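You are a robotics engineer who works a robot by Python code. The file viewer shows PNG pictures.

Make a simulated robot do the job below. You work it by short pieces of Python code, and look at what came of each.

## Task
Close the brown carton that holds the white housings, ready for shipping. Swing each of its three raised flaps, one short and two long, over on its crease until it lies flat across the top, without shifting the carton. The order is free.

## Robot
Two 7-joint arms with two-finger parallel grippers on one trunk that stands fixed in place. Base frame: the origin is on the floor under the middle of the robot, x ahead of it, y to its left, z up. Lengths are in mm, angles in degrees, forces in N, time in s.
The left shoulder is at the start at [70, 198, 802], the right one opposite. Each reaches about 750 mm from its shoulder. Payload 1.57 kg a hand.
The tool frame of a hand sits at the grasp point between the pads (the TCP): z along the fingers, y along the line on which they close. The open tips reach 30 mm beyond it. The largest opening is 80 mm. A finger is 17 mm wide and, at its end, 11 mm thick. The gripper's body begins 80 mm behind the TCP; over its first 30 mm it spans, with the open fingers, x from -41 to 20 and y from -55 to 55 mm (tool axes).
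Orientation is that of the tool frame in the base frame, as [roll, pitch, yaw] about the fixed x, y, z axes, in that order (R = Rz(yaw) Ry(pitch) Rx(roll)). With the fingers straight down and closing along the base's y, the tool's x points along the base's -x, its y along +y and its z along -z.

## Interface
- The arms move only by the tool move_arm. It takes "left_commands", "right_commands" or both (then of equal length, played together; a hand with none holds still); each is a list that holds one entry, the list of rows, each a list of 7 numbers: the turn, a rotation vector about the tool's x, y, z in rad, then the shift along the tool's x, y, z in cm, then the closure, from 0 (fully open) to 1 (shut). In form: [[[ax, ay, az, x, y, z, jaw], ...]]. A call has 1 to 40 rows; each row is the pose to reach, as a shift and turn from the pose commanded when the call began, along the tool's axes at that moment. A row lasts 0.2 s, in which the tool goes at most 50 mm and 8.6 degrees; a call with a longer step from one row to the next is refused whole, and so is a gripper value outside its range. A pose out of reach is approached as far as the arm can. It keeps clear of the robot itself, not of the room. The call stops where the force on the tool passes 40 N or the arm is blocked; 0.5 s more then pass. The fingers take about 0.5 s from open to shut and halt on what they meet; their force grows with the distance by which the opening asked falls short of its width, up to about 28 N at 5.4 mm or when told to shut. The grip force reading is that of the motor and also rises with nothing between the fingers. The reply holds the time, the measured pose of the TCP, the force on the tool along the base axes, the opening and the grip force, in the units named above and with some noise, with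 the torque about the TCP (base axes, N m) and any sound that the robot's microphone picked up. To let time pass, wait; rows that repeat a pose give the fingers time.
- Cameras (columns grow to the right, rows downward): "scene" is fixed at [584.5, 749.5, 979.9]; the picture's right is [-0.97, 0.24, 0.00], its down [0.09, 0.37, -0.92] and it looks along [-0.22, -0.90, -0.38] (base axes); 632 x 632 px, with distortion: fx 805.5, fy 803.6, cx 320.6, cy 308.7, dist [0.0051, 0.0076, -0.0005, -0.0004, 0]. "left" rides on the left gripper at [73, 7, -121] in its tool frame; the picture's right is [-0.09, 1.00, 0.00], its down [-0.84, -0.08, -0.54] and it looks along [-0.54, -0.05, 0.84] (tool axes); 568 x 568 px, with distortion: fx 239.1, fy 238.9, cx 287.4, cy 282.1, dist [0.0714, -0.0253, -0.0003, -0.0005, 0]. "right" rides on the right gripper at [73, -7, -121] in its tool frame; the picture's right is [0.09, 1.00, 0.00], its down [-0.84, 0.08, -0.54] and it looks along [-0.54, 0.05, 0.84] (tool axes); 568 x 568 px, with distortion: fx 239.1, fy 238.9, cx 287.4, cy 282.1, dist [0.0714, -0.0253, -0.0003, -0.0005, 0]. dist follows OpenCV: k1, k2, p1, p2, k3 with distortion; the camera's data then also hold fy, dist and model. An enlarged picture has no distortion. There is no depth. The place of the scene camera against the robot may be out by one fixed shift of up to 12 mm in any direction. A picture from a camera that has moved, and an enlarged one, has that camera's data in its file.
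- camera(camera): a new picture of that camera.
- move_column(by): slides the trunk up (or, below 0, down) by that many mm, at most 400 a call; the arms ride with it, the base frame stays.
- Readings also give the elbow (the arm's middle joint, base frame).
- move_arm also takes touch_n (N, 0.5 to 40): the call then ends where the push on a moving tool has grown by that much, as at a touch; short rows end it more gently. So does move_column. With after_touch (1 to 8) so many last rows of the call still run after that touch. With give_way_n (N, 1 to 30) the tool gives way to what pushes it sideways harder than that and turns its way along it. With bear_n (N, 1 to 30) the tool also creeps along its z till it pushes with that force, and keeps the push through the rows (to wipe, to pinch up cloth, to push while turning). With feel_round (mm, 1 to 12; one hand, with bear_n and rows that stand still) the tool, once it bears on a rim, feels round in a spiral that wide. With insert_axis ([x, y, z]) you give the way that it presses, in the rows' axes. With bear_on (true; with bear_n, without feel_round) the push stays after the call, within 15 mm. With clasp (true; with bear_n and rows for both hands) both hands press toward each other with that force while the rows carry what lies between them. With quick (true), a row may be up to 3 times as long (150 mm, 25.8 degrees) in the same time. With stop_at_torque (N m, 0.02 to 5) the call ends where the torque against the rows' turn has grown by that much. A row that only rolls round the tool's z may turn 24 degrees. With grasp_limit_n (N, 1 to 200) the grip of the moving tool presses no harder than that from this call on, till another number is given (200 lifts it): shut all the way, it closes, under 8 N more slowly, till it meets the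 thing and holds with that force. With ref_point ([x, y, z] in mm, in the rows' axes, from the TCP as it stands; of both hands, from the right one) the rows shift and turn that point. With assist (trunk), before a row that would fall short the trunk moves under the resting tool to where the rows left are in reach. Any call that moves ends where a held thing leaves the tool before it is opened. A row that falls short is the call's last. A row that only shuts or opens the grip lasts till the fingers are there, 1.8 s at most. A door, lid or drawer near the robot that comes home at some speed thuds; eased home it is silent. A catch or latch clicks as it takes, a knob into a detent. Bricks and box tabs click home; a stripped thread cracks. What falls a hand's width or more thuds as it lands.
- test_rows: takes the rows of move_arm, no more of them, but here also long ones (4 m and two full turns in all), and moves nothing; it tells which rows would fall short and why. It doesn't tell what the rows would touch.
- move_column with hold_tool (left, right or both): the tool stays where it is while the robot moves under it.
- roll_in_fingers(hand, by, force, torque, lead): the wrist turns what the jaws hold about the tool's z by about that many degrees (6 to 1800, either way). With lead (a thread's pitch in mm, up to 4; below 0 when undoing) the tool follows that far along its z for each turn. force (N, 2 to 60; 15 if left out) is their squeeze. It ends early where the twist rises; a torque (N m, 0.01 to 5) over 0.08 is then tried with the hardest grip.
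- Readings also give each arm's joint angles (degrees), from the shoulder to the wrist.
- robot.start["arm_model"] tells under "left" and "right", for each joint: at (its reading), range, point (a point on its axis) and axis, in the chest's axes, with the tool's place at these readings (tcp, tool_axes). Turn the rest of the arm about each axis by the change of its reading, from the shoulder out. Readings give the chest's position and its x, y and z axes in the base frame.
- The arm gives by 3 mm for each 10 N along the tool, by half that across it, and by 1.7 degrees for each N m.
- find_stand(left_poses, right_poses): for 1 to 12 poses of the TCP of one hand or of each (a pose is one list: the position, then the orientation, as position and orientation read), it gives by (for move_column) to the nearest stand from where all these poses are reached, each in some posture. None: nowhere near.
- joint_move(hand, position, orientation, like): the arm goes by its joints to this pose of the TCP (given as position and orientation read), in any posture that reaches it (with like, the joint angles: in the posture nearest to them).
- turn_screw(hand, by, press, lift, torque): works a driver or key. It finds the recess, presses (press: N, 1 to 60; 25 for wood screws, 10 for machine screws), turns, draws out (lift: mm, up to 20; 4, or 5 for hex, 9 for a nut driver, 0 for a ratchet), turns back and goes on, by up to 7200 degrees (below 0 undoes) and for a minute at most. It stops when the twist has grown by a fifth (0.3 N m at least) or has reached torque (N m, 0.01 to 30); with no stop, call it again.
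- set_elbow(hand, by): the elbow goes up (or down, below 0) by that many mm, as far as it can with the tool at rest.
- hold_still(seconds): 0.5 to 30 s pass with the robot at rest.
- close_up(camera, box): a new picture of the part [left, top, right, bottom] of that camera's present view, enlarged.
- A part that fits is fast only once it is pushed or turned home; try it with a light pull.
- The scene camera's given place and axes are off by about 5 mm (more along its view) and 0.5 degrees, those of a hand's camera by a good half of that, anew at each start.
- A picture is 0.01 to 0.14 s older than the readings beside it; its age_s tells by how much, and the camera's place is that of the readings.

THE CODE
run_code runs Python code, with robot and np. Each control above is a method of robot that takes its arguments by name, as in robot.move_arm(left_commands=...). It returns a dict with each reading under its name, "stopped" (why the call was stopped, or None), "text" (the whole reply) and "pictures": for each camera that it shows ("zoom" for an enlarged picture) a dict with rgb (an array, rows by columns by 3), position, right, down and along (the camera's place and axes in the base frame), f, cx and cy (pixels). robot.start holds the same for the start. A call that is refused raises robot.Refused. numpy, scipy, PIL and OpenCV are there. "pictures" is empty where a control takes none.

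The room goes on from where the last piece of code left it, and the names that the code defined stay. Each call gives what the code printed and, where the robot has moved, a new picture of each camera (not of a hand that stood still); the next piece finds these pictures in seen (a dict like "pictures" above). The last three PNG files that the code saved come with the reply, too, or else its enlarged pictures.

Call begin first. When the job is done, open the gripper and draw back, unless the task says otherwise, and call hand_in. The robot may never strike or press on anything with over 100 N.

Request:
begin()

```text
The code runs in /workdir/runs/start0.
t: 0.0
left_position: [487.6, 232.9, 882.5]
left_orientation: [-180.0, -0.1, 180.0]
left_wrist_force: [-1.2, -0.4, -0.1]
left_ft_torque: [0.03, -0.03, -0.01]
left_opening: 79.8
left_grasp_force: 0.0
left_joint angles: [136.3, 32.1, -105.6, 64.8, 121.7, -115.2, 34.5]
left_elbow: [232.3, 306.5, 959.4]
right_position: [503.6, -195.9, 825.7]
right_orientation: [-179.9, 0.0, 179.9]
right_wrist_force: [-1.6, 0.4, -1.1]
right_ft_torque: [-0.01, -0.01, 0.0]
right_opening: 80.2
right_grasp_force: 0.0
right_joint angles: [118.1, 35.2, -85.2, 75.9, 108.5, -115.2, 45.8]
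right_elbow: [260.1, -319.6, 906.8]
trunk travel left (down, up): [-375.0, 565.0]
chest position: [1.5, -0.4, 800.5]
chest axes: [[1.0, -0.0002, -0.003], [0.0002, 1.0, -0.0001], [0.003, 0.0001, 1.0]]
at 0 s; pictures: scene, right, left
```

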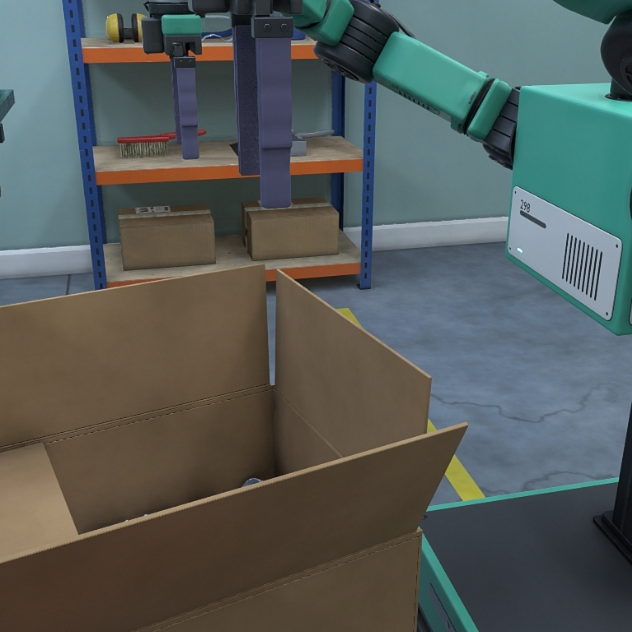

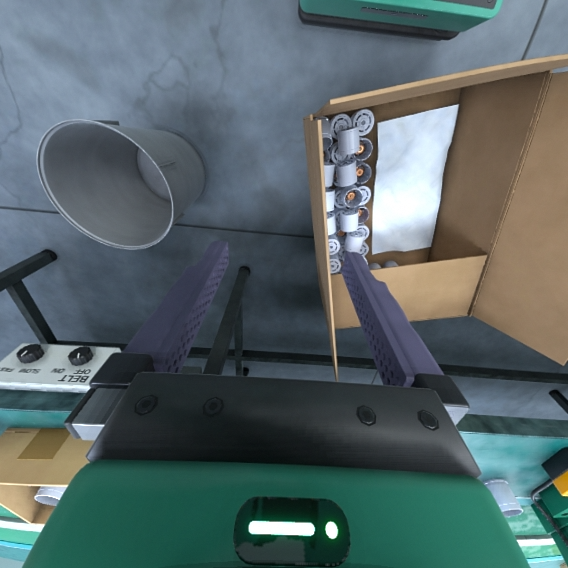

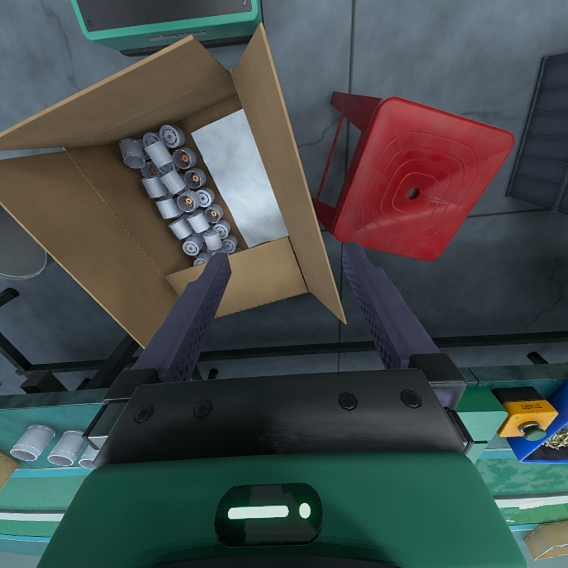

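```python
import numpy as np, cv2
from PIL import Image
S=robot.start
print(S.keys())
for k,p in S['pictures'].items():
    print(k,{a:(b if a!='rgb' else b.shape) for a,b in p.items()})
print(S['arm_model'])
P0=S['pictures']
for k in P0:
    Image.fromarray(P0[k]['rgb']).resize((1264,1264),Image.LANCZOS).save(f'{k}0.png')
```

```text
dict_keys(['stopped', 'text', 't', 'left_position', 'left_orientation', 'left_wrist_force', 'left_ft_torque', 'left_opening', 'left_grasp_force', 'left_joint angles', 'left_elbow', 'right_position', 'right_orientation', 'right_wrist_force', 'right_ft_torque', 'right_opening', 'right_grasp_force', 'right_joint angles', 'right_elbow', 'trunk travel left (down, up)', 'chest position', 'chest axes', 'pictures', 'arm_model'])
scene {'position': array([584.5, 749.5, 979.9]), 'right': array([-0.9718,  0.2358,  0.    ]), 'down': array([ 0.0905,  0.3728, -0.9235]), 'along': array([-0.2177, -0.8974, -0.3836]), 'f': 805.5, 'cx': 320.6, 'cy': 308.7, 'fy': 803.6, 'dist': array([ 0.0051,  0.0076, -0.0005, -0.0004,  0.    ]), 'model': 'radial', 'age_s': 0.034, 'rgb': (632, 632, 3)}
right {'position': array([ 430. , -202.7,  946.6]), 'right': array([-9.240e-02,  9.957e-01, -5.000e-04]), 'down': array([0.8383, 0.0781, 0.5395]), 'along': array([ 0.5374,  0.0493, -0.842 ]), 'f': 239.1, 'cx': 287.4, 'cy': 282.1, 'fy': 238.9, 'dist': array([ 0.0714, -0.0253, -0.0003, -0.0005,  0.    ]), 'model': 'radial', 'age_s': 0.031, 'rgb': (568, 568, 3)}
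left {'position': array([ 414.2,  239.3, 1003.8]), 'right': array([0.0922, 0.9958, 0.001 ]), 'down': array([ 0.8375, -0.0781,  0.5408]), 'along': array([ 0.5386, -0.049 , -0.8411]), 'f': 239.1, 'cx': 287.4, 'cy': 282.1, 'fy': 238.9, 'dist': array([ 0.0714, -0.0253, -0.0003, -0.0005,  0.    ]), 'model': 'radial', 'age_s': 0.027, 'rgb': (568, 568, 3)}
{'left': {'at': [136.31, 32.06, -105.64, 64.79, 121.74, -115.2, 34.5], 'range': [[-66.0, 170.0], [-23.0, 147.0], [-147.0, 147.0], [2.0, 144.0], [-164.0, 164.0], [-115.0, 115.0], [-172.0, 172.0]], 'point': [[67.6, 133.5, 0.5], [67.6, 198.3, 0.5], [111.4, 238.1, 46.6], [228.6, 308.2, 159.2], [304.7, 284.5, 211.6], [481.5, 232.5, 295.0], [481.7, 232.5, 240.0]], 'axis': [[0.0, -1.0, -0.0001], [-0.7252, 0.0, 0.6886], [-0.5836, -0.5308, -0.6146], [0.5998, 0.2286, -0.7668], [-0.7439, 0.5123, -0.4291], [-0.5662, -0.8243, -0.0025], [-0.0045, 0.0001, 1.0]], 'slides': [False, False, False, False, False, False, False], 'tcp': [482.4, 232.5, 85.0], 'tool_axes': [[-1.0, -0.0003, -0.0045], [-0.0003, 1.0, -0.0001], [0.0045, -0.0001, -1.0]]}, 'right': {'at': [118.05, 35.24, -85.22, 75.89, 108.5, -115.22, 45.76], 'range': [[-66.0, 170.0], [-23.0, 147.0], [-147.0, 147.0], [2.0, 144.0], [-164.0, 164.0], [-115.0, 115.0], [-172.0, 172.0]], 'point': [[67.6, -133.6, 0.5], [67.6, -198.4, 0.5], [121.6, -241.7, 29.4], [260.4, -320.0, 106.6], [334.0, -281.8, 153.8], [497.0, -196.1, 237.2], [497.3, -196.1, 182.2]], 'axis': [[0.0, -1.0, -0.0001], [0.4729, 0.0001, -0.8811], [0.7196, -0.577, 0.3862], [-0.5136, -0.0681, 0.8553], [0.6286, 0.6487, 0.4291], [0.7168, -0.6972, 0.0039], [0.0051, -0.0004, -1.0]], 'slides': [False, False, False, False, False, False, False], 'tcp': [498.1, -196.2, 27.2], 'tool_axes': [[-1.0, -0.0007, -0.0051], [-0.0007, 1.0, -0.0004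], [0.0051, -0.0004, -1.0]]}}
at 0 s; pictures: scene0.png, right0.png, left0.png
```

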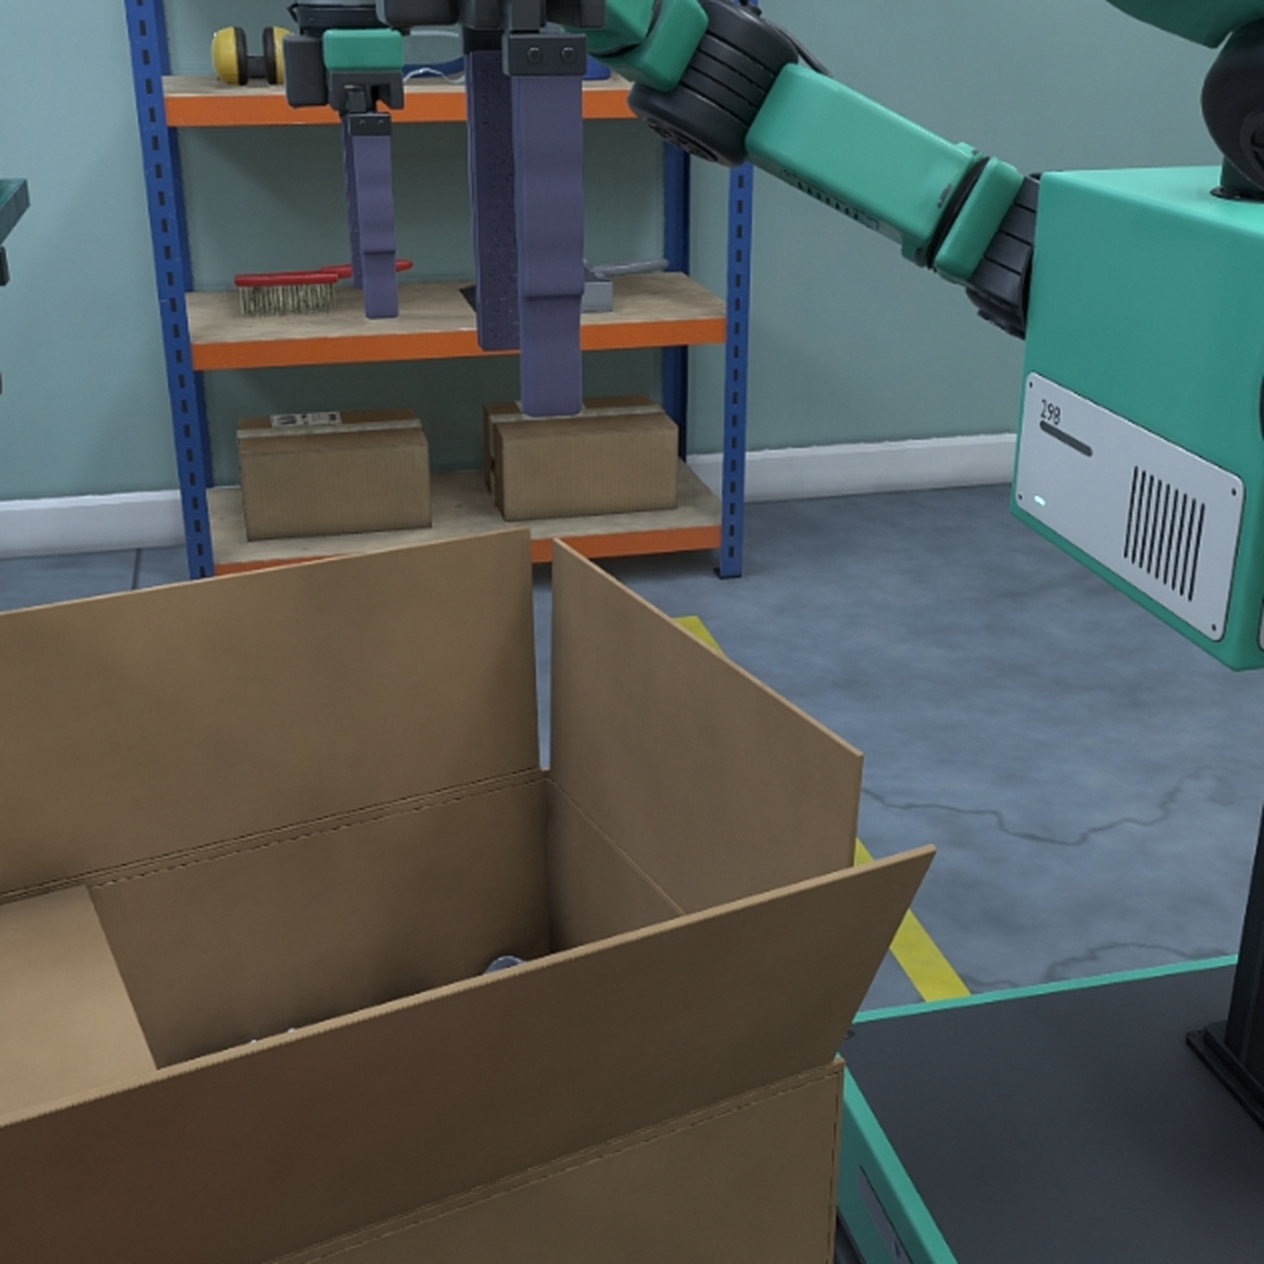

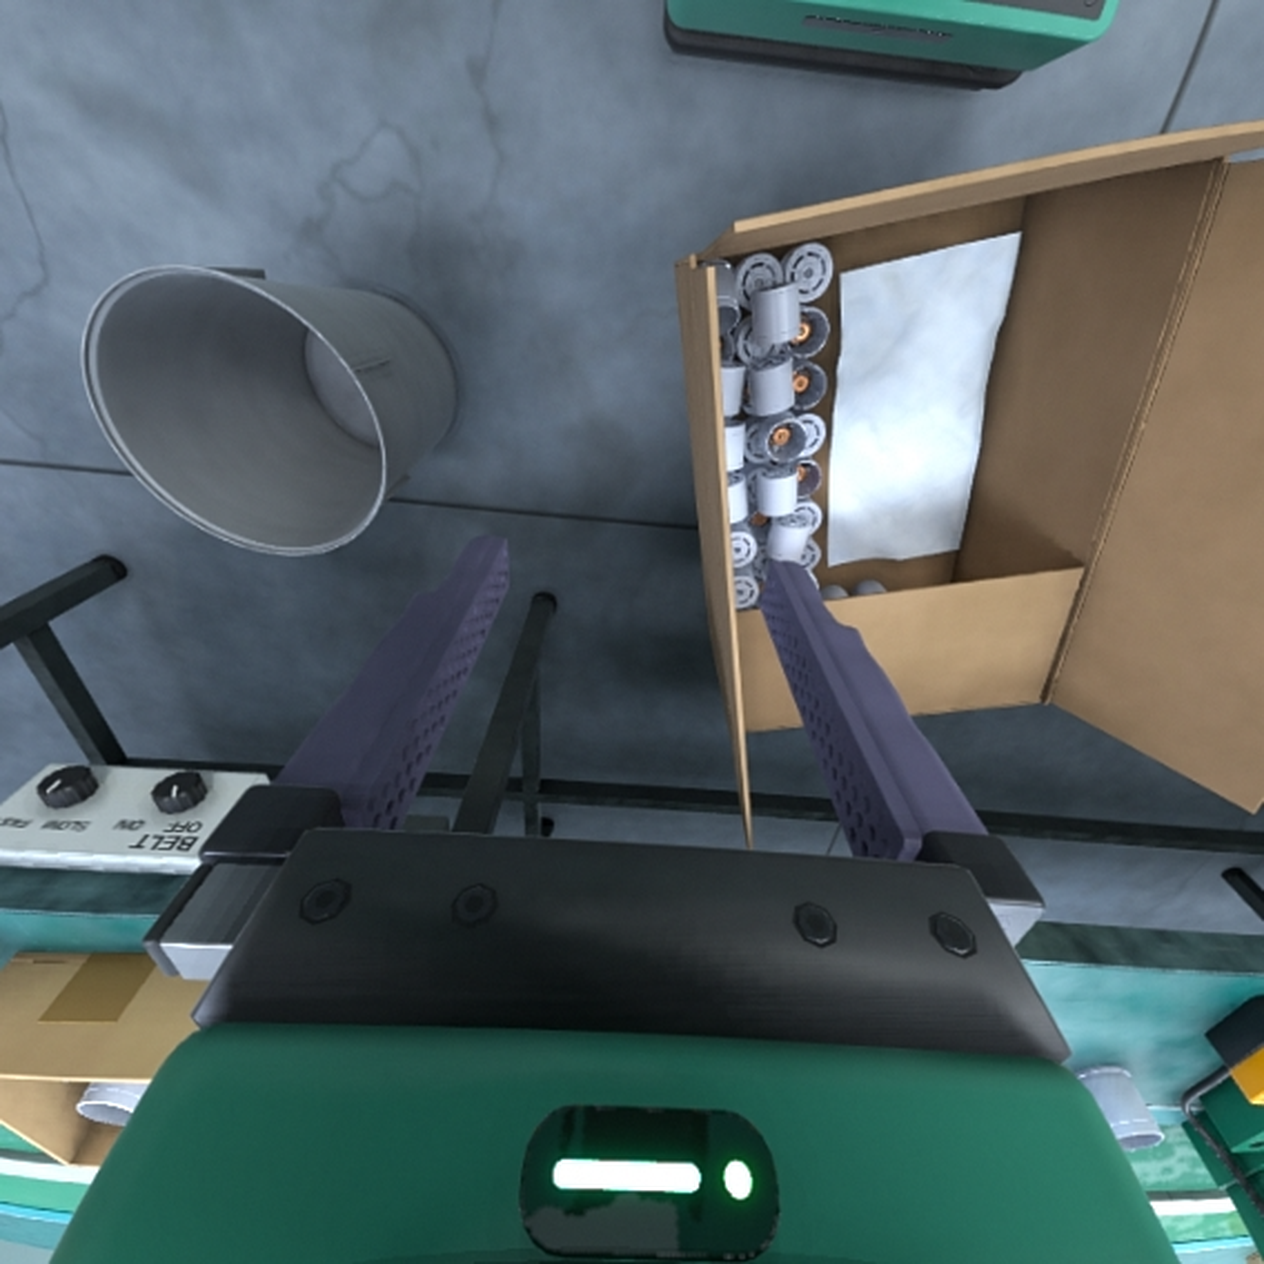

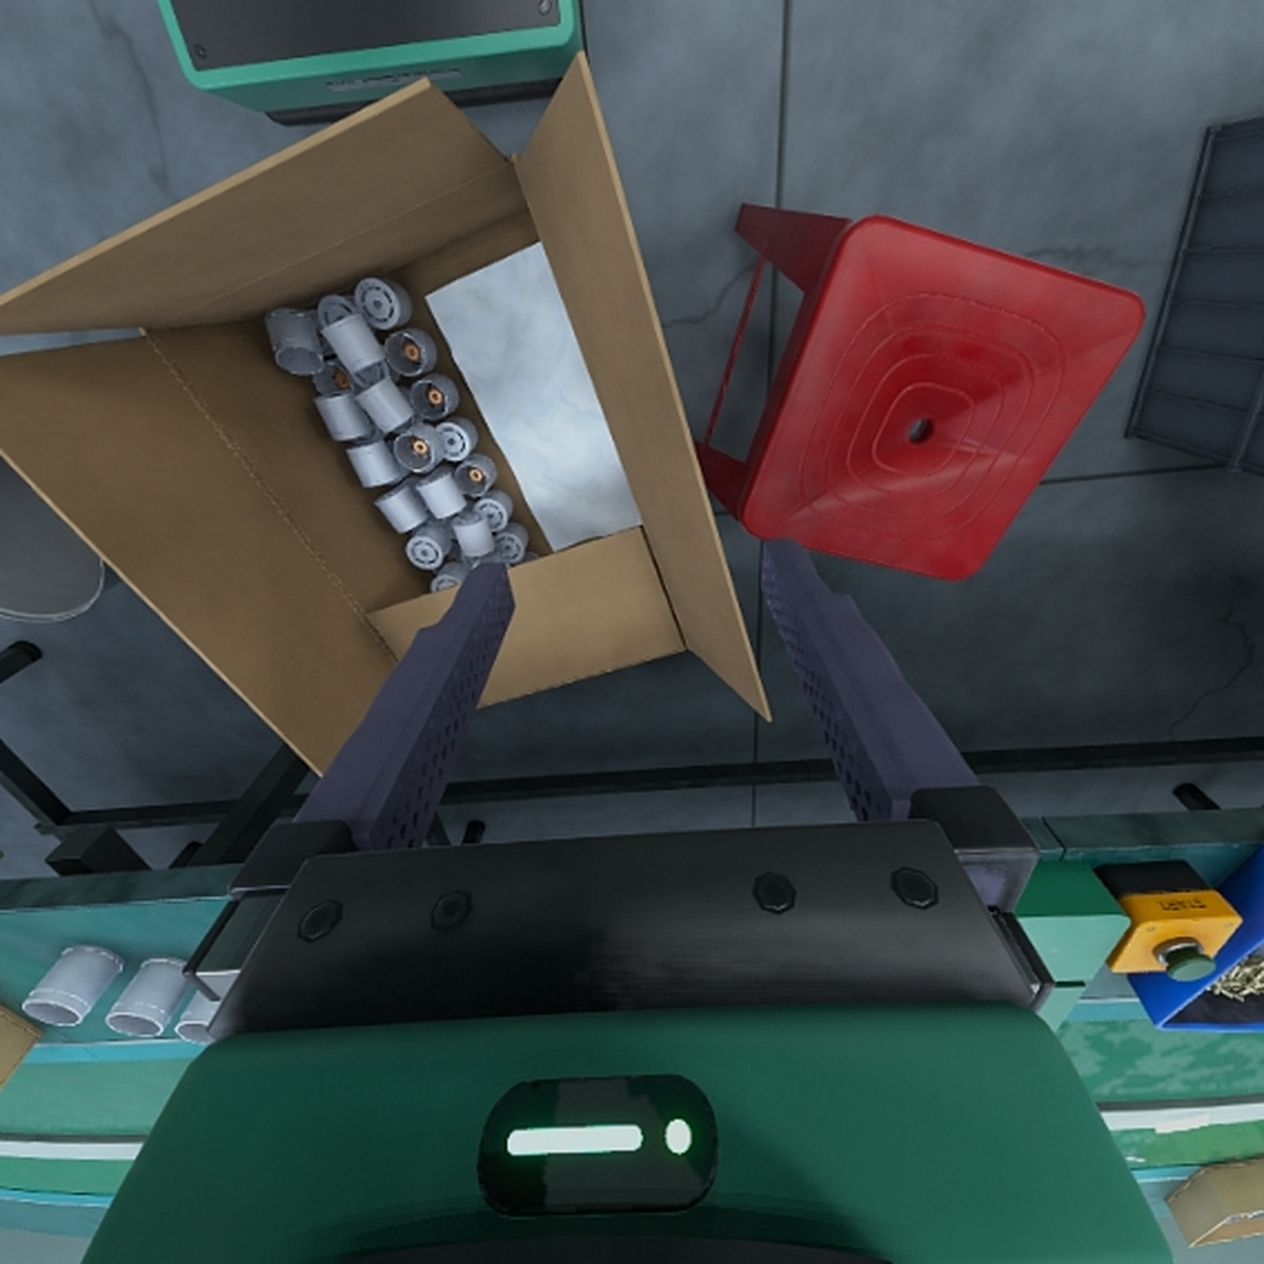

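```python
from scipy.spatial.transform import Rotation as Rot
def Kd(p):
    K=np.array([[p['f'],0,p['cx']],[0,p.get('fy',p['f']),p['cy']],[0,0,1.]])
    d=np.array(p.get('dist',np.zeros(5)),float)
    return K,d
def Rc(p): return np.array([p['right'],p['down'],p['along']])
def ray(p,uv):
    K,d=Kd(p)
    n=cv2.undistortPointsIter(np.array([[uv]],float),K,d,None,None,(3,100,1e-9))[0,0]
    v=Rc(p).T@np.array([n[0],n[1],1.]); return np.array(p['position'],float),v/np.linalg.norm(v)
def proj(p,X):
    K,d=Kd(p); X=np.atleast_2d(X).astype(float)
    c=(X-p['position'])@Rc(p).T
    return cv2.projectPoints(c,np.zeros(3),np.zeros(3),K,d)[0][:,0]
def tri(obs):
    A=np.zeros((3,3));b=np.zeros(3);rs=[]
    for p,uv in obs:
        o,v=ray(p,uv);M=np.eye(3)-np.outer(v,v);A+=M;b+=M@o;rs.append((o,M))
    X=np.linalg.solve(A,b)
    return X,[round(float(np.linalg.norm(M@(X-o))),1) for o,M in rs]
def onz(p,uv,z):
    o,v=ray(p,uv); return o+v*(z-o[2])/v[2]
def sc(k,u,v):
    s=1264/P0[k]['rgb'].shape[0]
    return (P0[k],((u+.5)/s-.5,(v+.5)/s-.5))
pts={
'Rflap near tip':[sc('scene',528,530),sc('right',712,268)],
'S right tip':[sc('scene',557,541),sc('right',737,225)],
'S left tip':[sc('scene',862,756),sc('left',427,78)],
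'Lflap near tip':[sc('scene',934,848),sc('left',582,53)],
'Lflap far tip':[sc('right',1255,812),sc('left',770,720)],
'Rflap far tip':[sc('right',750,848),sc('left',320,776)],
'near right crease':[sc('scene',545,772),sc('right',690,260),sc('left',143,330)],
'near left crease':[sc('scene',840,1063),sc('right',1225,160),sc('left',515,158)],
'far left crease':[sc('right',1047,703),sc('left',686,648)],
'farflap edge left':[sc('right',1083,568),sc('left',641,526)],
'farflap edge right':[sc('scene',88,886),sc('left',367,613)],
'paper corner':[sc('right',842,272),sc('left',427,297)],
'paper corner2':[sc('right',829,565),sc('left',553,551)],
}
for k,o in pts.items():
    X,e=tri(o);print(k,X.round(1),e)
```

```text
Rflap near tip [ 427.8 -171.7  651.4] [4.7, 4.7]
S right tip [ 411.7 -162.8  646.3] [4.7, 4.7]
S left tip [333.  146.6 644.8] [3.2, 3.2]
Lflap near tip [329.5 219.7 638.9] [2.8, 2.8]
Lflap far tip [750.  324.7 647.5] [0.2, 0.2]
Rflap far tip [772.7 -83.3 677.5] [17.5, 17.5]
near right crease [ 420.1 -170.4  484.3] [6.0, 4.1, 2.1]
near left crease [339.1 158.7 488.5] [4.8, 3.4, 2.3]
far left crease [768.  260.  500.8] [0.1, 0.1]
farflap edge left [618.  221.7 492.1] [0.8, 0.8]
farflap edge right [703.4 -97.8 480.6] [3.0, 3.0]
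paper corner [409.6  -0.  284.5] [2.4, 2.4]
paper corner2 [727.7  82.8 284.4] [0.9, 0.9]
at 0 s; pictures: none, as the robot has not moved
```

```python
Z={}
for name,cam,box in [('a','left',[0,0,360,360]),('b','right',[270,20,568,400]),('c','scene',[200,220,520,560])]:
    r=robot.close_up(camera=cam,box=box); Z[name]=r['pictures']['zoom']
    print({a:(b if a!='rgb' else b.shape) for a,b in Z[name].items()})
    Image.fromarray(Z[name]['rgb']).save(f'z{name}.png')
```

```text
{'position': array([ 414.2,  239.3, 1003.8]), 'right': array([0.0922, 0.9958, 0.001 ]), 'down': array([ 0.8375, -0.0781,  0.5408]), 'along': array([ 0.5386, -0.049 , -0.8411]), 'f': 378.5, 'cx': 454.0, 'cy': 445.8, 'age_s': 0.027, 'rgb': (568, 568, 3)}
{'position': array([ 430. , -202.7,  946.6]), 'right': array([-9.240e-02,  9.957e-01, -5.000e-04]), 'down': array([0.8383, 0.0781, 0.5395]), 'along': array([ 0.5374,  0.0493, -0.842 ]), 'f': 364.2, 'cx': 121.4, 'cy': 391.0, 'age_s': 0.031, 'rgb': (568, 568, 3)}
{'position': array([584.5, 749.5, 979.9]), 'right': array([-0.9718,  0.2358,  0.    ]), 'down': array([ 0.0905,  0.3728, -0.9235]), 'along': array([-0.2177, -0.8974, -0.3836]), 'f': 1494.0, 'cx': 242.7, 'cy': 164.7, 'age_s': 0.034, 'rgb': (632, 632, 3)}
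at 0 s; pictures: za.png, zb.png, zc.png
```

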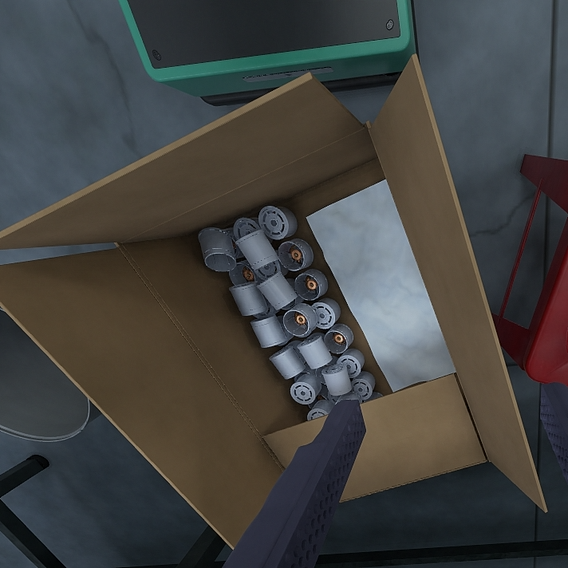

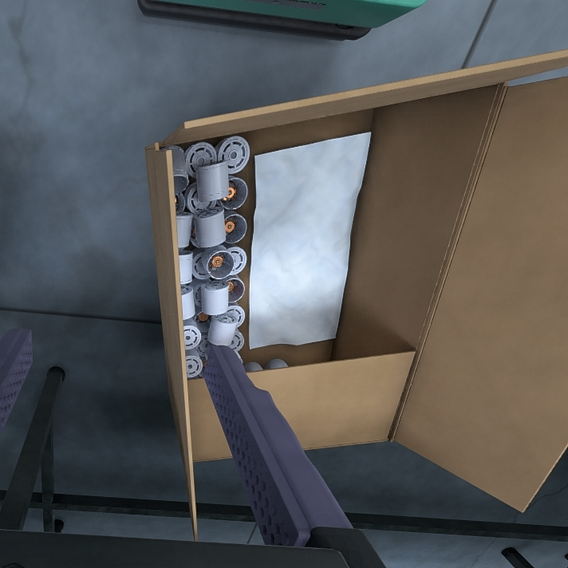

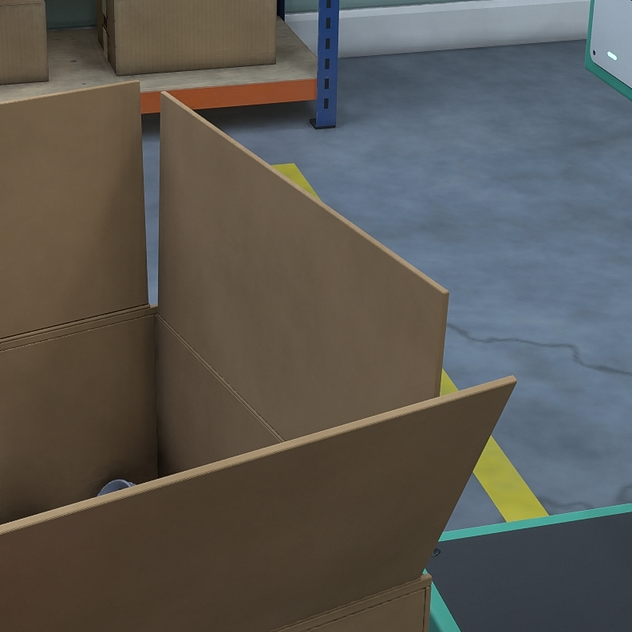

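```python
last=dict(S)
def Rof(o): return Rot.from_euler('xyz',o,degrees=True)
cmd={h:(np.array(S[h+'_position'],float),Rof(S[h+'_orientation'])) for h in('left','right')}
jaw={'left':0.,'right':0.}
def sync(r,hs=('left','right')):
    for h in hs: cmd[h]=(np.array(r[h+'_position'],float),Rof(r[h+'_orientation']))
def Rdown(yaw=0.): return Rot.from_euler('z',yaw,degrees=True)*Rof([180,0,180])
def rows_for(h,poses,j):
    p0,R0=cmd[h];out=[]
    for p,R in poses:
        out.append([*map(float,(R0.inv()*R).as_rotvec()),*map(float,R0.inv().apply(np.array(p)-p0)/10),float(j)])
    return out
def nsteps(h,p,R,step,astep):
    p0,R0=cmd[h]
    return max(1,int(np.ceil(max(np.linalg.norm(np.array(p)-p0)/step,np.degrees((R0.inv()*R).magnitude())/astep))))
def line(h,p,R,n):
    p0,R0=cmd[h];rv=(R0.inv()*R).as_rotvec()
    return [(p0+(np.array(p)-p0)*t,R0*Rot.from_rotvec(rv*t)) for t in np.linspace(0,1,n+1)[1:]]
def show(r,hs=('left','right')):
    for h in hs:
        print(h,'t',r['t'],r[h+'_position'],r[h+'_orientation'],'F',r[h+'_wrist_force'],'T',r[h+'_ft_torque'],'open',r[h+'_opening'],'elb',r[h+'_elbow'])
    if r['stopped']: print('STOPPED',r['stopped'])
    extra=[l for l in r['text'].split('\n') if not l.startswith(('left_','right_','t:','chest','trunk travel'))]
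    if extra: print('  |',' | '.join(extra))
def play(paths,j=None,quiet=False,**kw):
    global last
    a={}
    for h,ps in paths.items():
        if j is not None: jaw[h]=j[h] if isinstance(j,dict) else j
        a[h+'_commands']=[rows_for(h,ps,jaw[h])]
    r=robot.move_arm(**a,**kw); last=r
    for h,ps in paths.items():
        if r['stopped'] or np.linalg.norm(np.array(r[h+'_position'])-ps[-1][0])>6: sync(r,[h])
        else: cmd[h]=(np.array(ps[-1][0],float),ps[-1][1])
    if not quiet: show(r,list(paths))
    return r
def go(tg,j=None,step=30,astep=6,**kw):
    n=max(nsteps(h,p,R,step,astep) for h,(p,R) in tg.items())
    return play({h:line(h,p,R,n) for h,(p,R) in tg.items()},j,**kw)
def test(tg,step=30,astep=6):
    n=max(nsteps(h,p,R,step,astep) for h,(p,R) in tg.items())
    r=robot.test_rows(**{h+'_commands':[rows_for(h,line(h,p,R,n),jaw[h])] for h,(p,R) in tg.items()})
    print(r['text'])
tg={'left':([560,330,860],Rdown(0)),'right':([520,-20,860],Rdown(13))}
test(tg)
```

```text
left hand would fall short: row 4, 5, 6 (row 4: joint 6 at its end (1 is at the shoulder); short by 4.0 mm and 0.0 degrees; the last pose is in reach with the trunk moved by 100.0 mm; with assist the robot looks for a place from which the rows are in reach)
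at 0 s; pictures: scene
```

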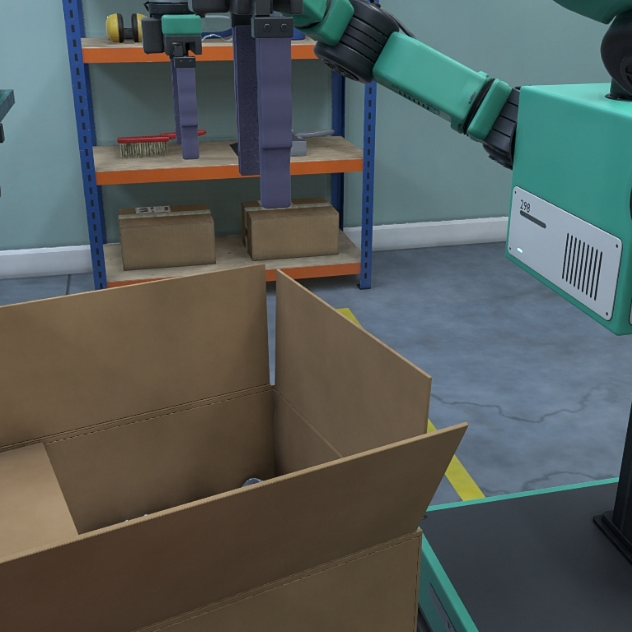

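```python
r=robot.move_column(by=100); show(r); sync(r)
tg={'left':([520,380,900],Rdown(0)),'right':([520,-20,900],Rdown(13))}
test(tg)
r=go(tg)
```

```text
left t 1.8 [487.2, 232.6, 981.5] [-180.0, -0.2, 180.0] F [0.5, 0.4, 0.2] T [-0.01, -0.02, 0.04] open 79.8 elb [231.0, 311.3, 1057.8]
right t 1.8 [504.2, -197.3, 925.7] [-179.9, -0.3, 180.0] F [0.5, 0.2, 1.3] T [0.02, 0.0, 0.0] open 80.2 elb [265.6, -319.5, 1004.8]
every row is in reach
left t 4.2 [518.6, 381.3, 903.2] [-179.8, 0.1, -179.9] F [0.2, -0.1, 0.0] T [-0.03, 0.06, -0.01] open 79.8 elb [235.7, 343.8, 1016.7]
right t 4.2 [519.1, -18.0, 902.0] [-179.8, 0.2, -167.0] F [0.4, 0.4, 0.8] T [-0.03, 0.0, 0.01] open 80.2 elb [286.8, -197.3, 1026.0]
  | left joints allow a turn about the tool's z of: [180.0, -170.0] | right joints allow a turn about the tool's z of: [140.0, -210.0]
at 4 s; pictures: scene, right, left
```

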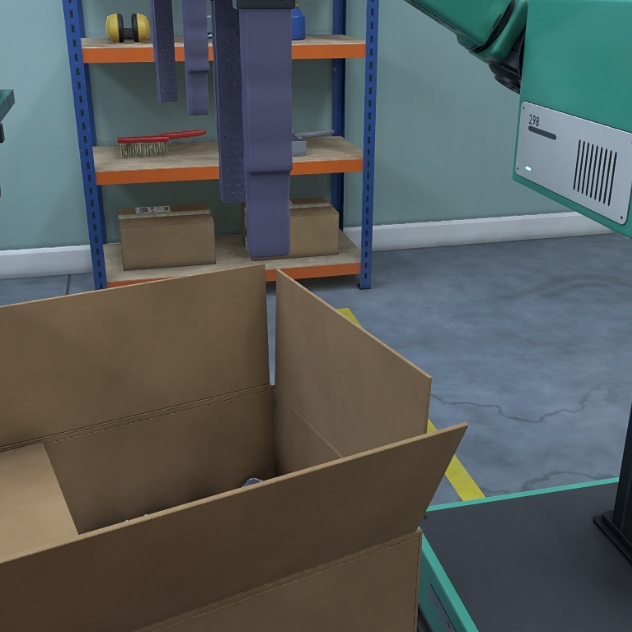

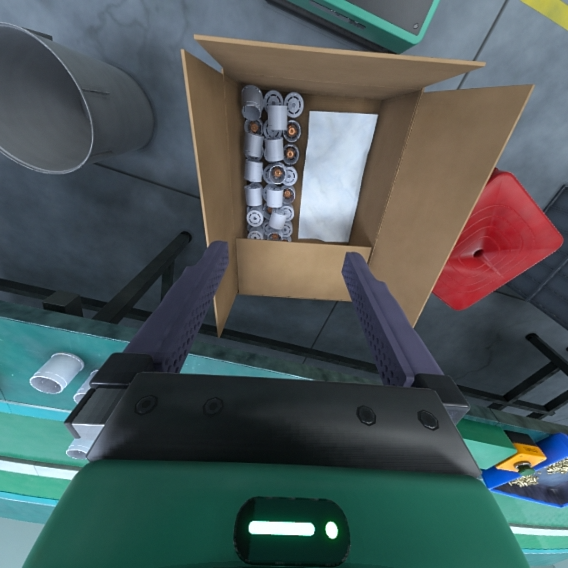

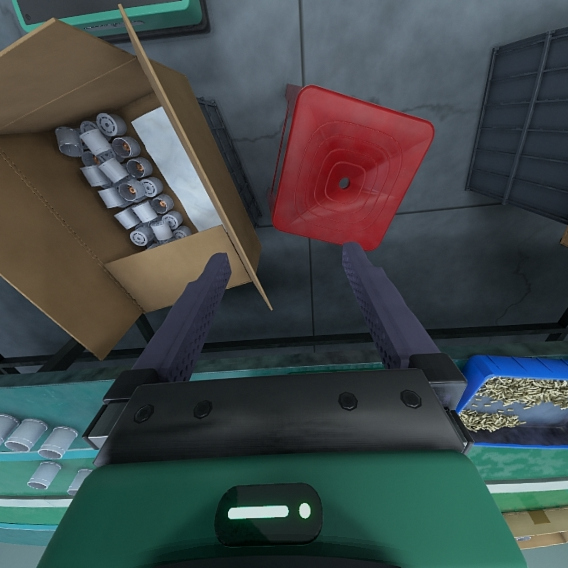

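```python
P1={k:dict(v) for k,v in seen.items()}
def crop(p,box,name,s=3):
    im=Image.fromarray(p['rgb']).crop(box); im=im.resize((im.width*s,im.height*s),Image.LANCZOS); im.save(name)
crop(P1['right'],(160,10,560,360),'r1.png')
crop(P1['left'],(0,0,380,380),'l1.png')
```

```text
at 4 s; pictures: r1.png, l1.png
```

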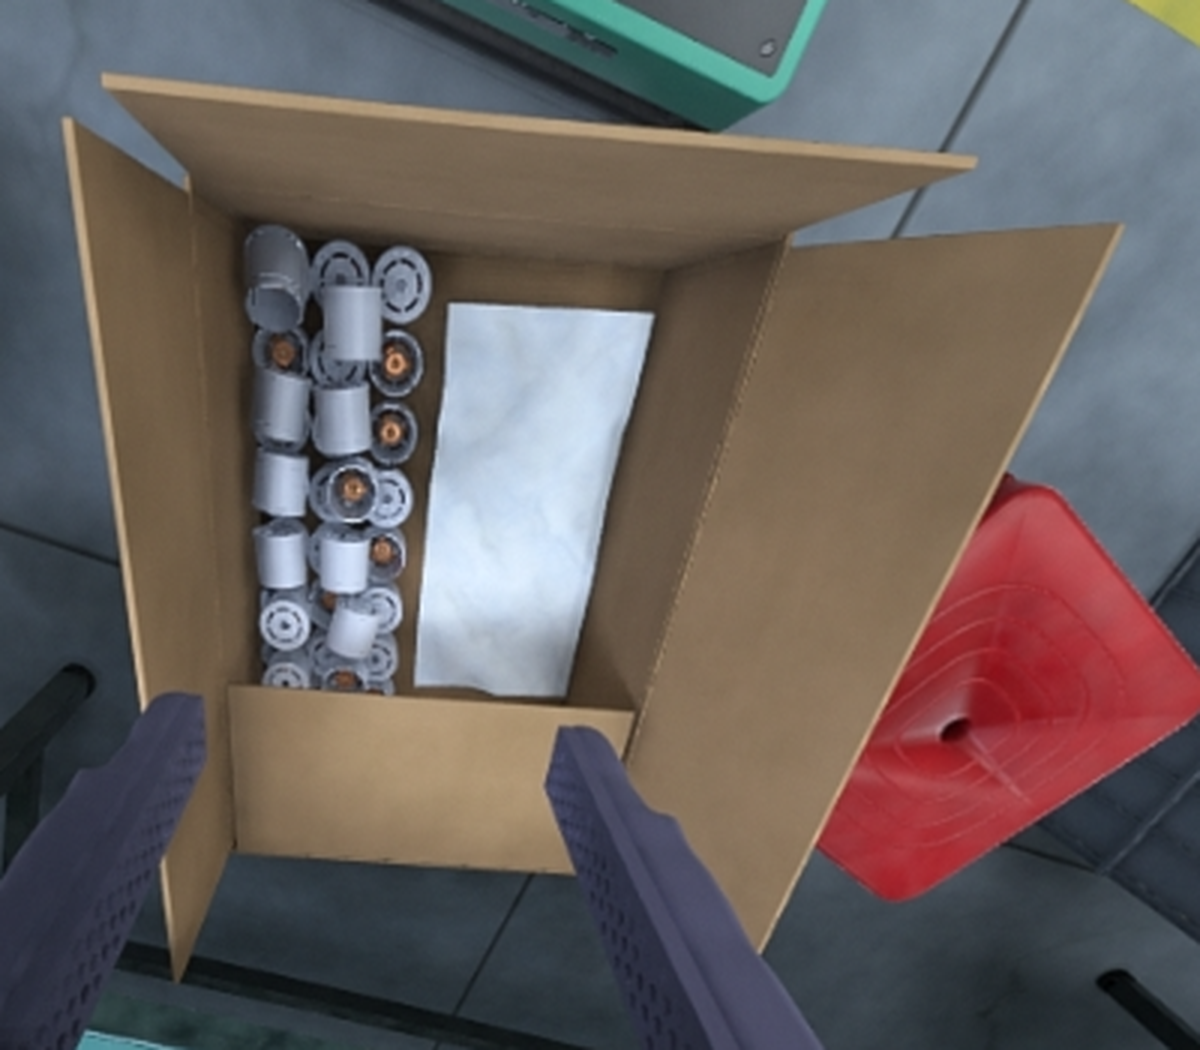

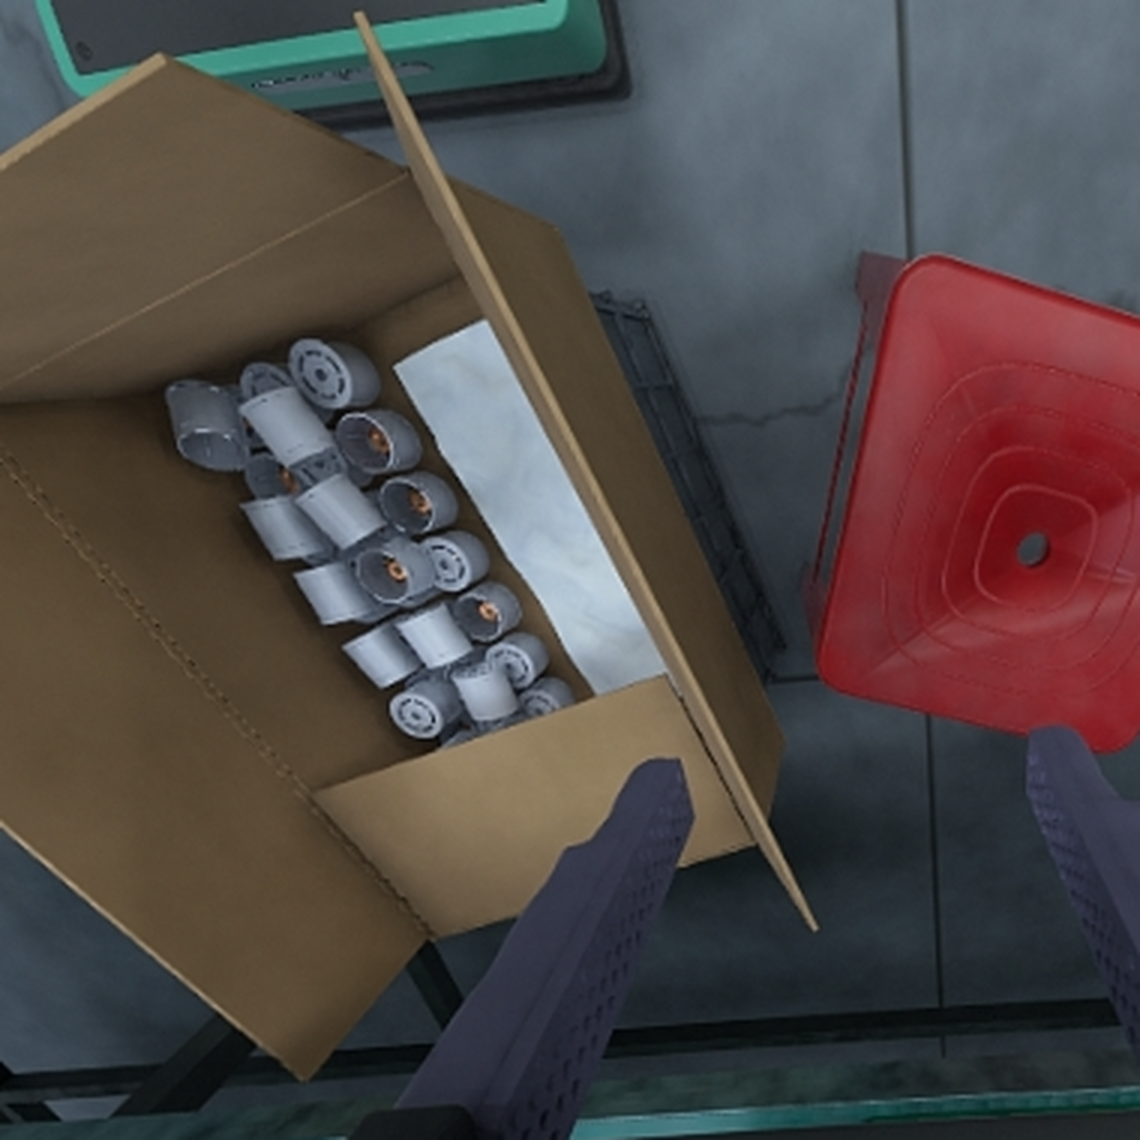

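```python
def cr(p,box,u,v,s=3): return (p,(box[0]+(u+.5)/s-.5,box[1]+(v+.5)/s-.5))
r1=lambda u,v:cr(P1['right'],(160,10),u,v)
l1=lambda u,v:cr(P1['left'],(0,0),u,v)
pts={
'Rn':[sc('right',712,268),r1(68,120)],
'Rf':[sc('right',750,848),r1(177,980),l1(303,1079)],
'Sr':[sc('right',737,225),r1(104,79)],
'Sl':[sc('left',427,80),r1(975,163),l1(162,57)],
'Ln':[sc('left',582,53),r1(1120,226),l1(359,14)],
'Lf':[sc('right',1255,812),sc('left',770,720),l1(815,929)],
'cNR':[sc('right',692,260),sc('left',143,330),r1(188,180)],
'cNL':[sc('right',1225,160),sc('left',515,158),r1(789,237)],
'cFL':[sc('right',1047,703),sc('left',686,648)],
'cFR':[r1(235,851),l1(432,938)],
'Fl':[sc('right',1083,568),sc('left',641,526),r1(635,712),l1(666,676)],
'Fr':[sc('left',367,613),r1(229,685),l1(314,794)],
}
X={}
for k,o in pts.items():
    X[k],e=tri(o);print(k,X[k].round(1),e)
for a,b in [('Rn','Rf'),('Ln','Lf'),('cNR','cFR'),('cNL','cFL'),('Sr','Sl'),('cNR','cNL'),('cFR','cFL'),('Fr','Fl')]:
    d=X[b]-X[a];print(a,b,np.linalg.norm(d).round(1),np.degrees(np.arctan2(d[1],d[0])).round(1))
for k,uv in [('Rn',(528,530)),('Sr',(557,541)),('Sl',(862,756)),('Ln',(934,848)),('cNR',(545,772)),('cNL',(840,1063)),('Fr',(88,886))]:
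    print(k,proj(P0['scene'],X[k])[0].round(1),np.array(sc('scene',*uv)[1]))
```

```text
Rn [ 423.8 -171.4  654.6] [0.6, 0.6]
Rf [847.6 -65.5 653.3] [7.0, 5.0, 2.7]
Sr [ 408.  -162.3  647.8] [0.8, 0.8]
Sl [332.  149.8 653.1] [0.7, 0.5, 0.4]
Ln [327.5 221.1 646. ] [1.0, 0.8, 0.2]
Lf [750.6 325.6 646.6] [0.5, 0.7, 0.7]
cNR [ 417.  -167.4  488.6] [1.0, 1.1, 0.9]
cNL [337.3 157.9 493.2] [0.3, 0.7, 0.5]
cFL [768.  260.  500.8] [0.1, 0.1]
cFR [846.8 -51.4 500. ] [0.8, 0.8]
Fl [617.8 221.5 493.7] [1.4, 0.5, 0.9, 1.0]
Fr [695.8 -89.1 491.2] [1.4, 1.7, 0.5]
Rn Rf 436.8 14.0
Ln Lf 435.9 13.9
cNR cFR 445.2 15.1
cNL cFL 442.6 13.3
Sr Sl 321.3 103.7
cNR cNL 335.0 103.8
cFR cFL 321.2 104.2
Fr Fl 320.2 104.1
Rn [270.8 261.9] [263.75 264.75]
Sr [285.  268.5] [278.25 270.25]
Sl [437.2 370.6] [430.75 377.75]
Ln [473.8 416.2] [466.75 423.75]
cNR [279.5 382.9] [272.25 385.75]
cNL [425.7 523.9] [419.75 531.25]
Fr [ 51.2 439.3] [ 43.75 442.75]
at 4 s; pictures: none, as the robot has not moved
```

```python
YAW=13.9
Rb=Rot.from_euler('z',YAW,degrees=True)
def W(u,v,z): return Rb.apply([u,v,z])
def B(p): return Rb.inv().apply(np.array(p,float))
VC=-94.; ZS=490.; US=367.
Rs=Rdown(YAW)
def tcp_from_tip(tip,R): return np.array(tip)-R.apply([0,0,30.])
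tg={'right':(tcp_from_tip(W(325,VC,720),Rs),Rs)}
test(tg)
r=go(tg,j=1.0)
tg={'right':(tcp_from_tip(W(325,VC,625),Rs),Rs)}
test(tg)
r=go(tg,step=20,touch_n=5)
r=robot.hold_still(seconds=1);show(r,['right'])
```

```text
every row is in reach
right t 6.4 [335.3, -11.4, 749.3] [-179.7, 0.3, -166.0] F [0.5, 0.3, -0.5] T [-0.02, -0.02, 0.01] open 0.0 elb [271.4, -301.3, 1010.9]
  | right joints allow a turn about the tool's z of: [120.0, -250.0]
every row is in reach
right t 10.5 [336.3, -12.6, 654.2] [-179.8, 0.2, -165.9] F [-0.3, 0.3, 0.6] T [-0.03, -0.02, -0.03] open 0.0 elb [293.2, -286.9, 972.3]
  | right joints allow a turn about the tool's z of: [90.0, -250.0]
right t 11.5 [336.3, -12.9, 654.4] [-179.8, 0.2, -166.0] F [0.2, -0.4, 0.6] T [-0.02, -0.02, -0.03] open 0.0 elb [293.2, -286.9, 972.3]
at 12 s; pictures: scene, right
```

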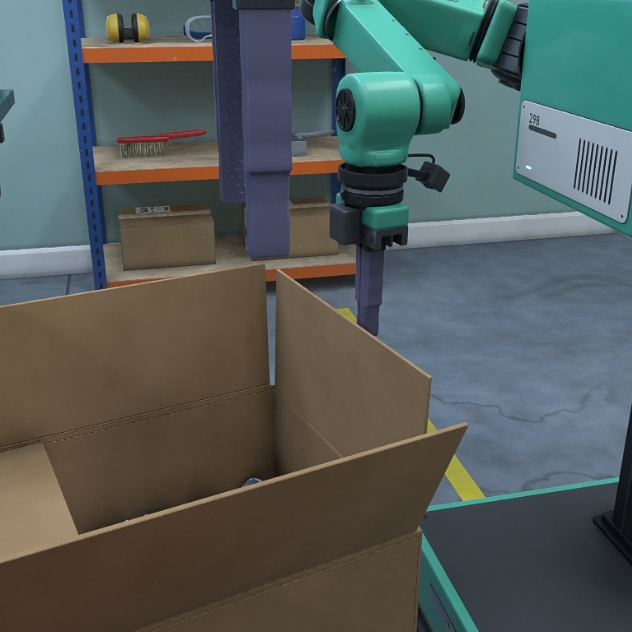

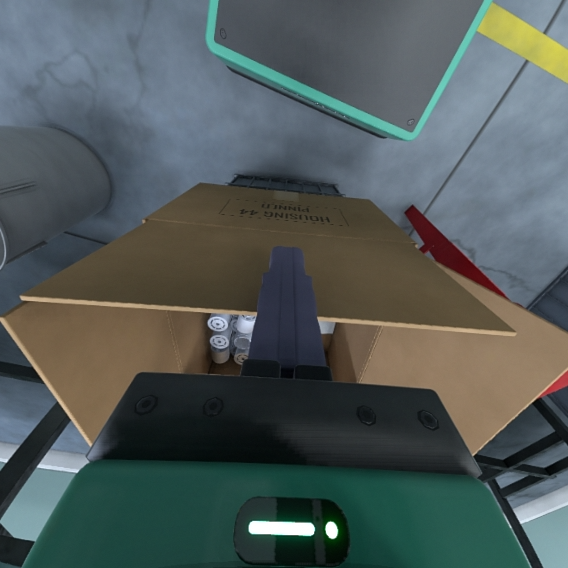

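```python
def Spose(th,r=132,t=3):
    a=np.radians(th)
    tip=W(US+r*np.sin(a)-8.5-t*np.cos(a),VC,ZS+r*np.cos(a)+t*np.sin(a))
    return (tcp_from_tip(tip,Rs),Rs)
def meas(h,s=1.0,tag=''):
    r=robot.hold_still(seconds=s)
    R=Rof(r[h+'_orientation']);tip=np.array(r[h+'_position'])+R.apply([0,0,30])
    print(tag,h,'t',r['t'],'tip(uvz)',B(tip).round(1),'F(uvz)',B(r[h+'_wrist_force']).round(2),'T',B(r[h+'_ft_torque']).round(2))
    return r
r=go({'right':Spose(-6)},step=8,touch_n=8,quiet=True);meas('right',tag='-6')
th0=-6
for th1 in (5,20,35):
    r=play({'right':[Spose(t) for t in np.linspace(th0,th1,6)[1:]]},touch_n=8,quiet=True)
    meas('right',tag=str(th1)); th0=th1
    if r['stopped']: print(r['stopped']);break
```

```text
-6 right t 13.7 tip(uvz) [339.6 -92.7 620.1] F(uvz) [-0.78 -0.22  0.2 ] T [ 0.04 -0.01  0.02]
5 right t 16.0 tip(uvz) [366.4 -94.  622.4] F(uvz) [-0.15  0.65  0.8 ] T [ 0.   -0.02  0.01]
20 right t 18.9 tip(uvz) [400.1 -92.4 614.1] F(uvz) [ 0.07  1.12 -0.1 ] T [-0.01 -0.01 -0.04]
35 right t 21.7 tip(uvz) [431.  -93.3 599.8] F(uvz) [0.9  0.71 1.2 ] T [-0.    0.04 -0.02]
at 22 s; pictures: scene, right
```

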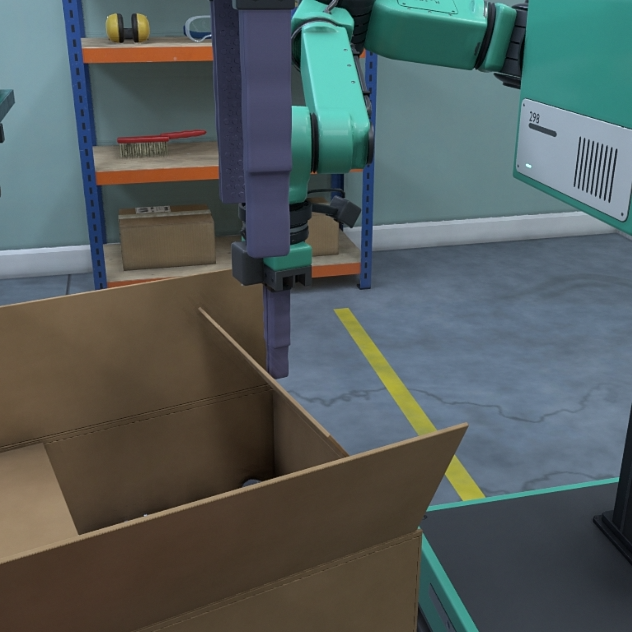

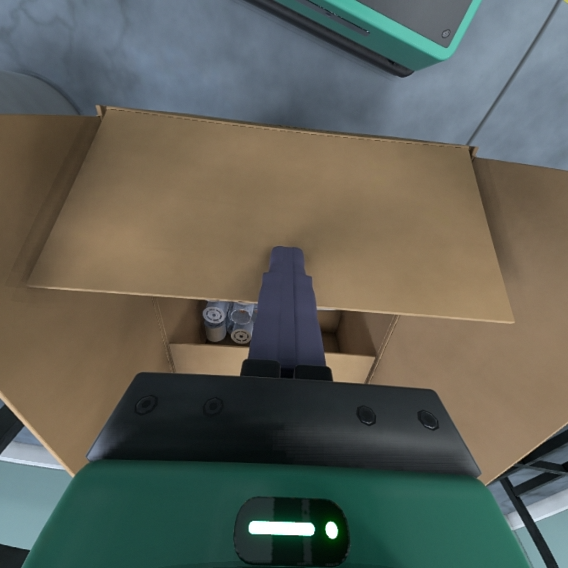

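```python
for th1 in (55,75,88):
    r=play({'right':[Spose(t) for t in np.linspace(th0,th1,7)[1:]]},touch_n=6,quiet=True)
    meas('right',tag=str(th1)); th0=th1
    if r['stopped']: print(r['stopped']);break
show(r,['right'])
```

```text
55 right t 24.9 tip(uvz) [463.9 -92.1 568.5] F(uvz) [0.05 0.19 0.1 ] T [ 0.01 -0.01 -0.04]
75 right t 28.3 tip(uvz) [484.8 -92.4 526.4] F(uvz) [ 0.15 -0.24 -0.1 ] T [ 0.    0.01 -0.02]
88 right t 30.9 tip(uvz) [490.7 -92.8 498.3] F(uvz) [0.12 0.07 0.2 ] T [-0.02 -0.01 -0.01]
right t 29.9 [498.3, 28.0, 528.0] [-179.8, 0.2, -165.9] F [-0.2, -0.1, -0.3] T [0.02, 0.02, -0.02] open 0.0 elb [316.7, -175.4, 871.2]
  | right joints allow a turn about the tool's z of: [120.0, -220.0]
at 31 s; pictures: scene, right
```

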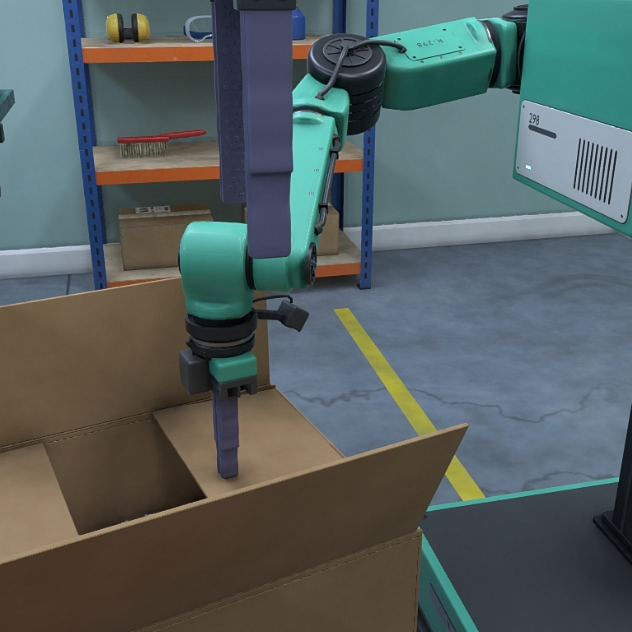

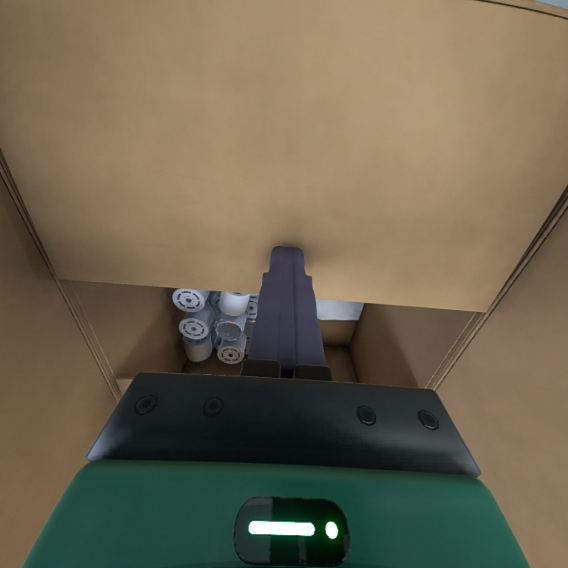

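```python
def zoom(cam,box,name):
    p=robot.close_up(camera=cam,box=box)['pictures']['zoom']; Image.fromarray(p['rgb']).save(name+'.png'); Z[name]=p; return p
zoom('scene',[20,330,320,560],'s_a')
p,R=cmd['right']
r=go({'right':(p+[0,0,40],R)},step=8)
r=robot.hold_still(seconds=2)
zoom('scene',[20,330,320,560],'s_b');
```

```text
right t 32.2 [498.3, 28.4, 568.5] [-179.8, 0.3, -166.0] F [0.1, 0.3, 0.5] T [-0.01, 0.0, -0.04] open 0.0 elb [320.8, -184.3, 892.6]
  | right joints allow a turn about the tool's z of: [120.0, -220.0]
at 34 s; pictures: scene, right, s_a.png, s_b.png
```

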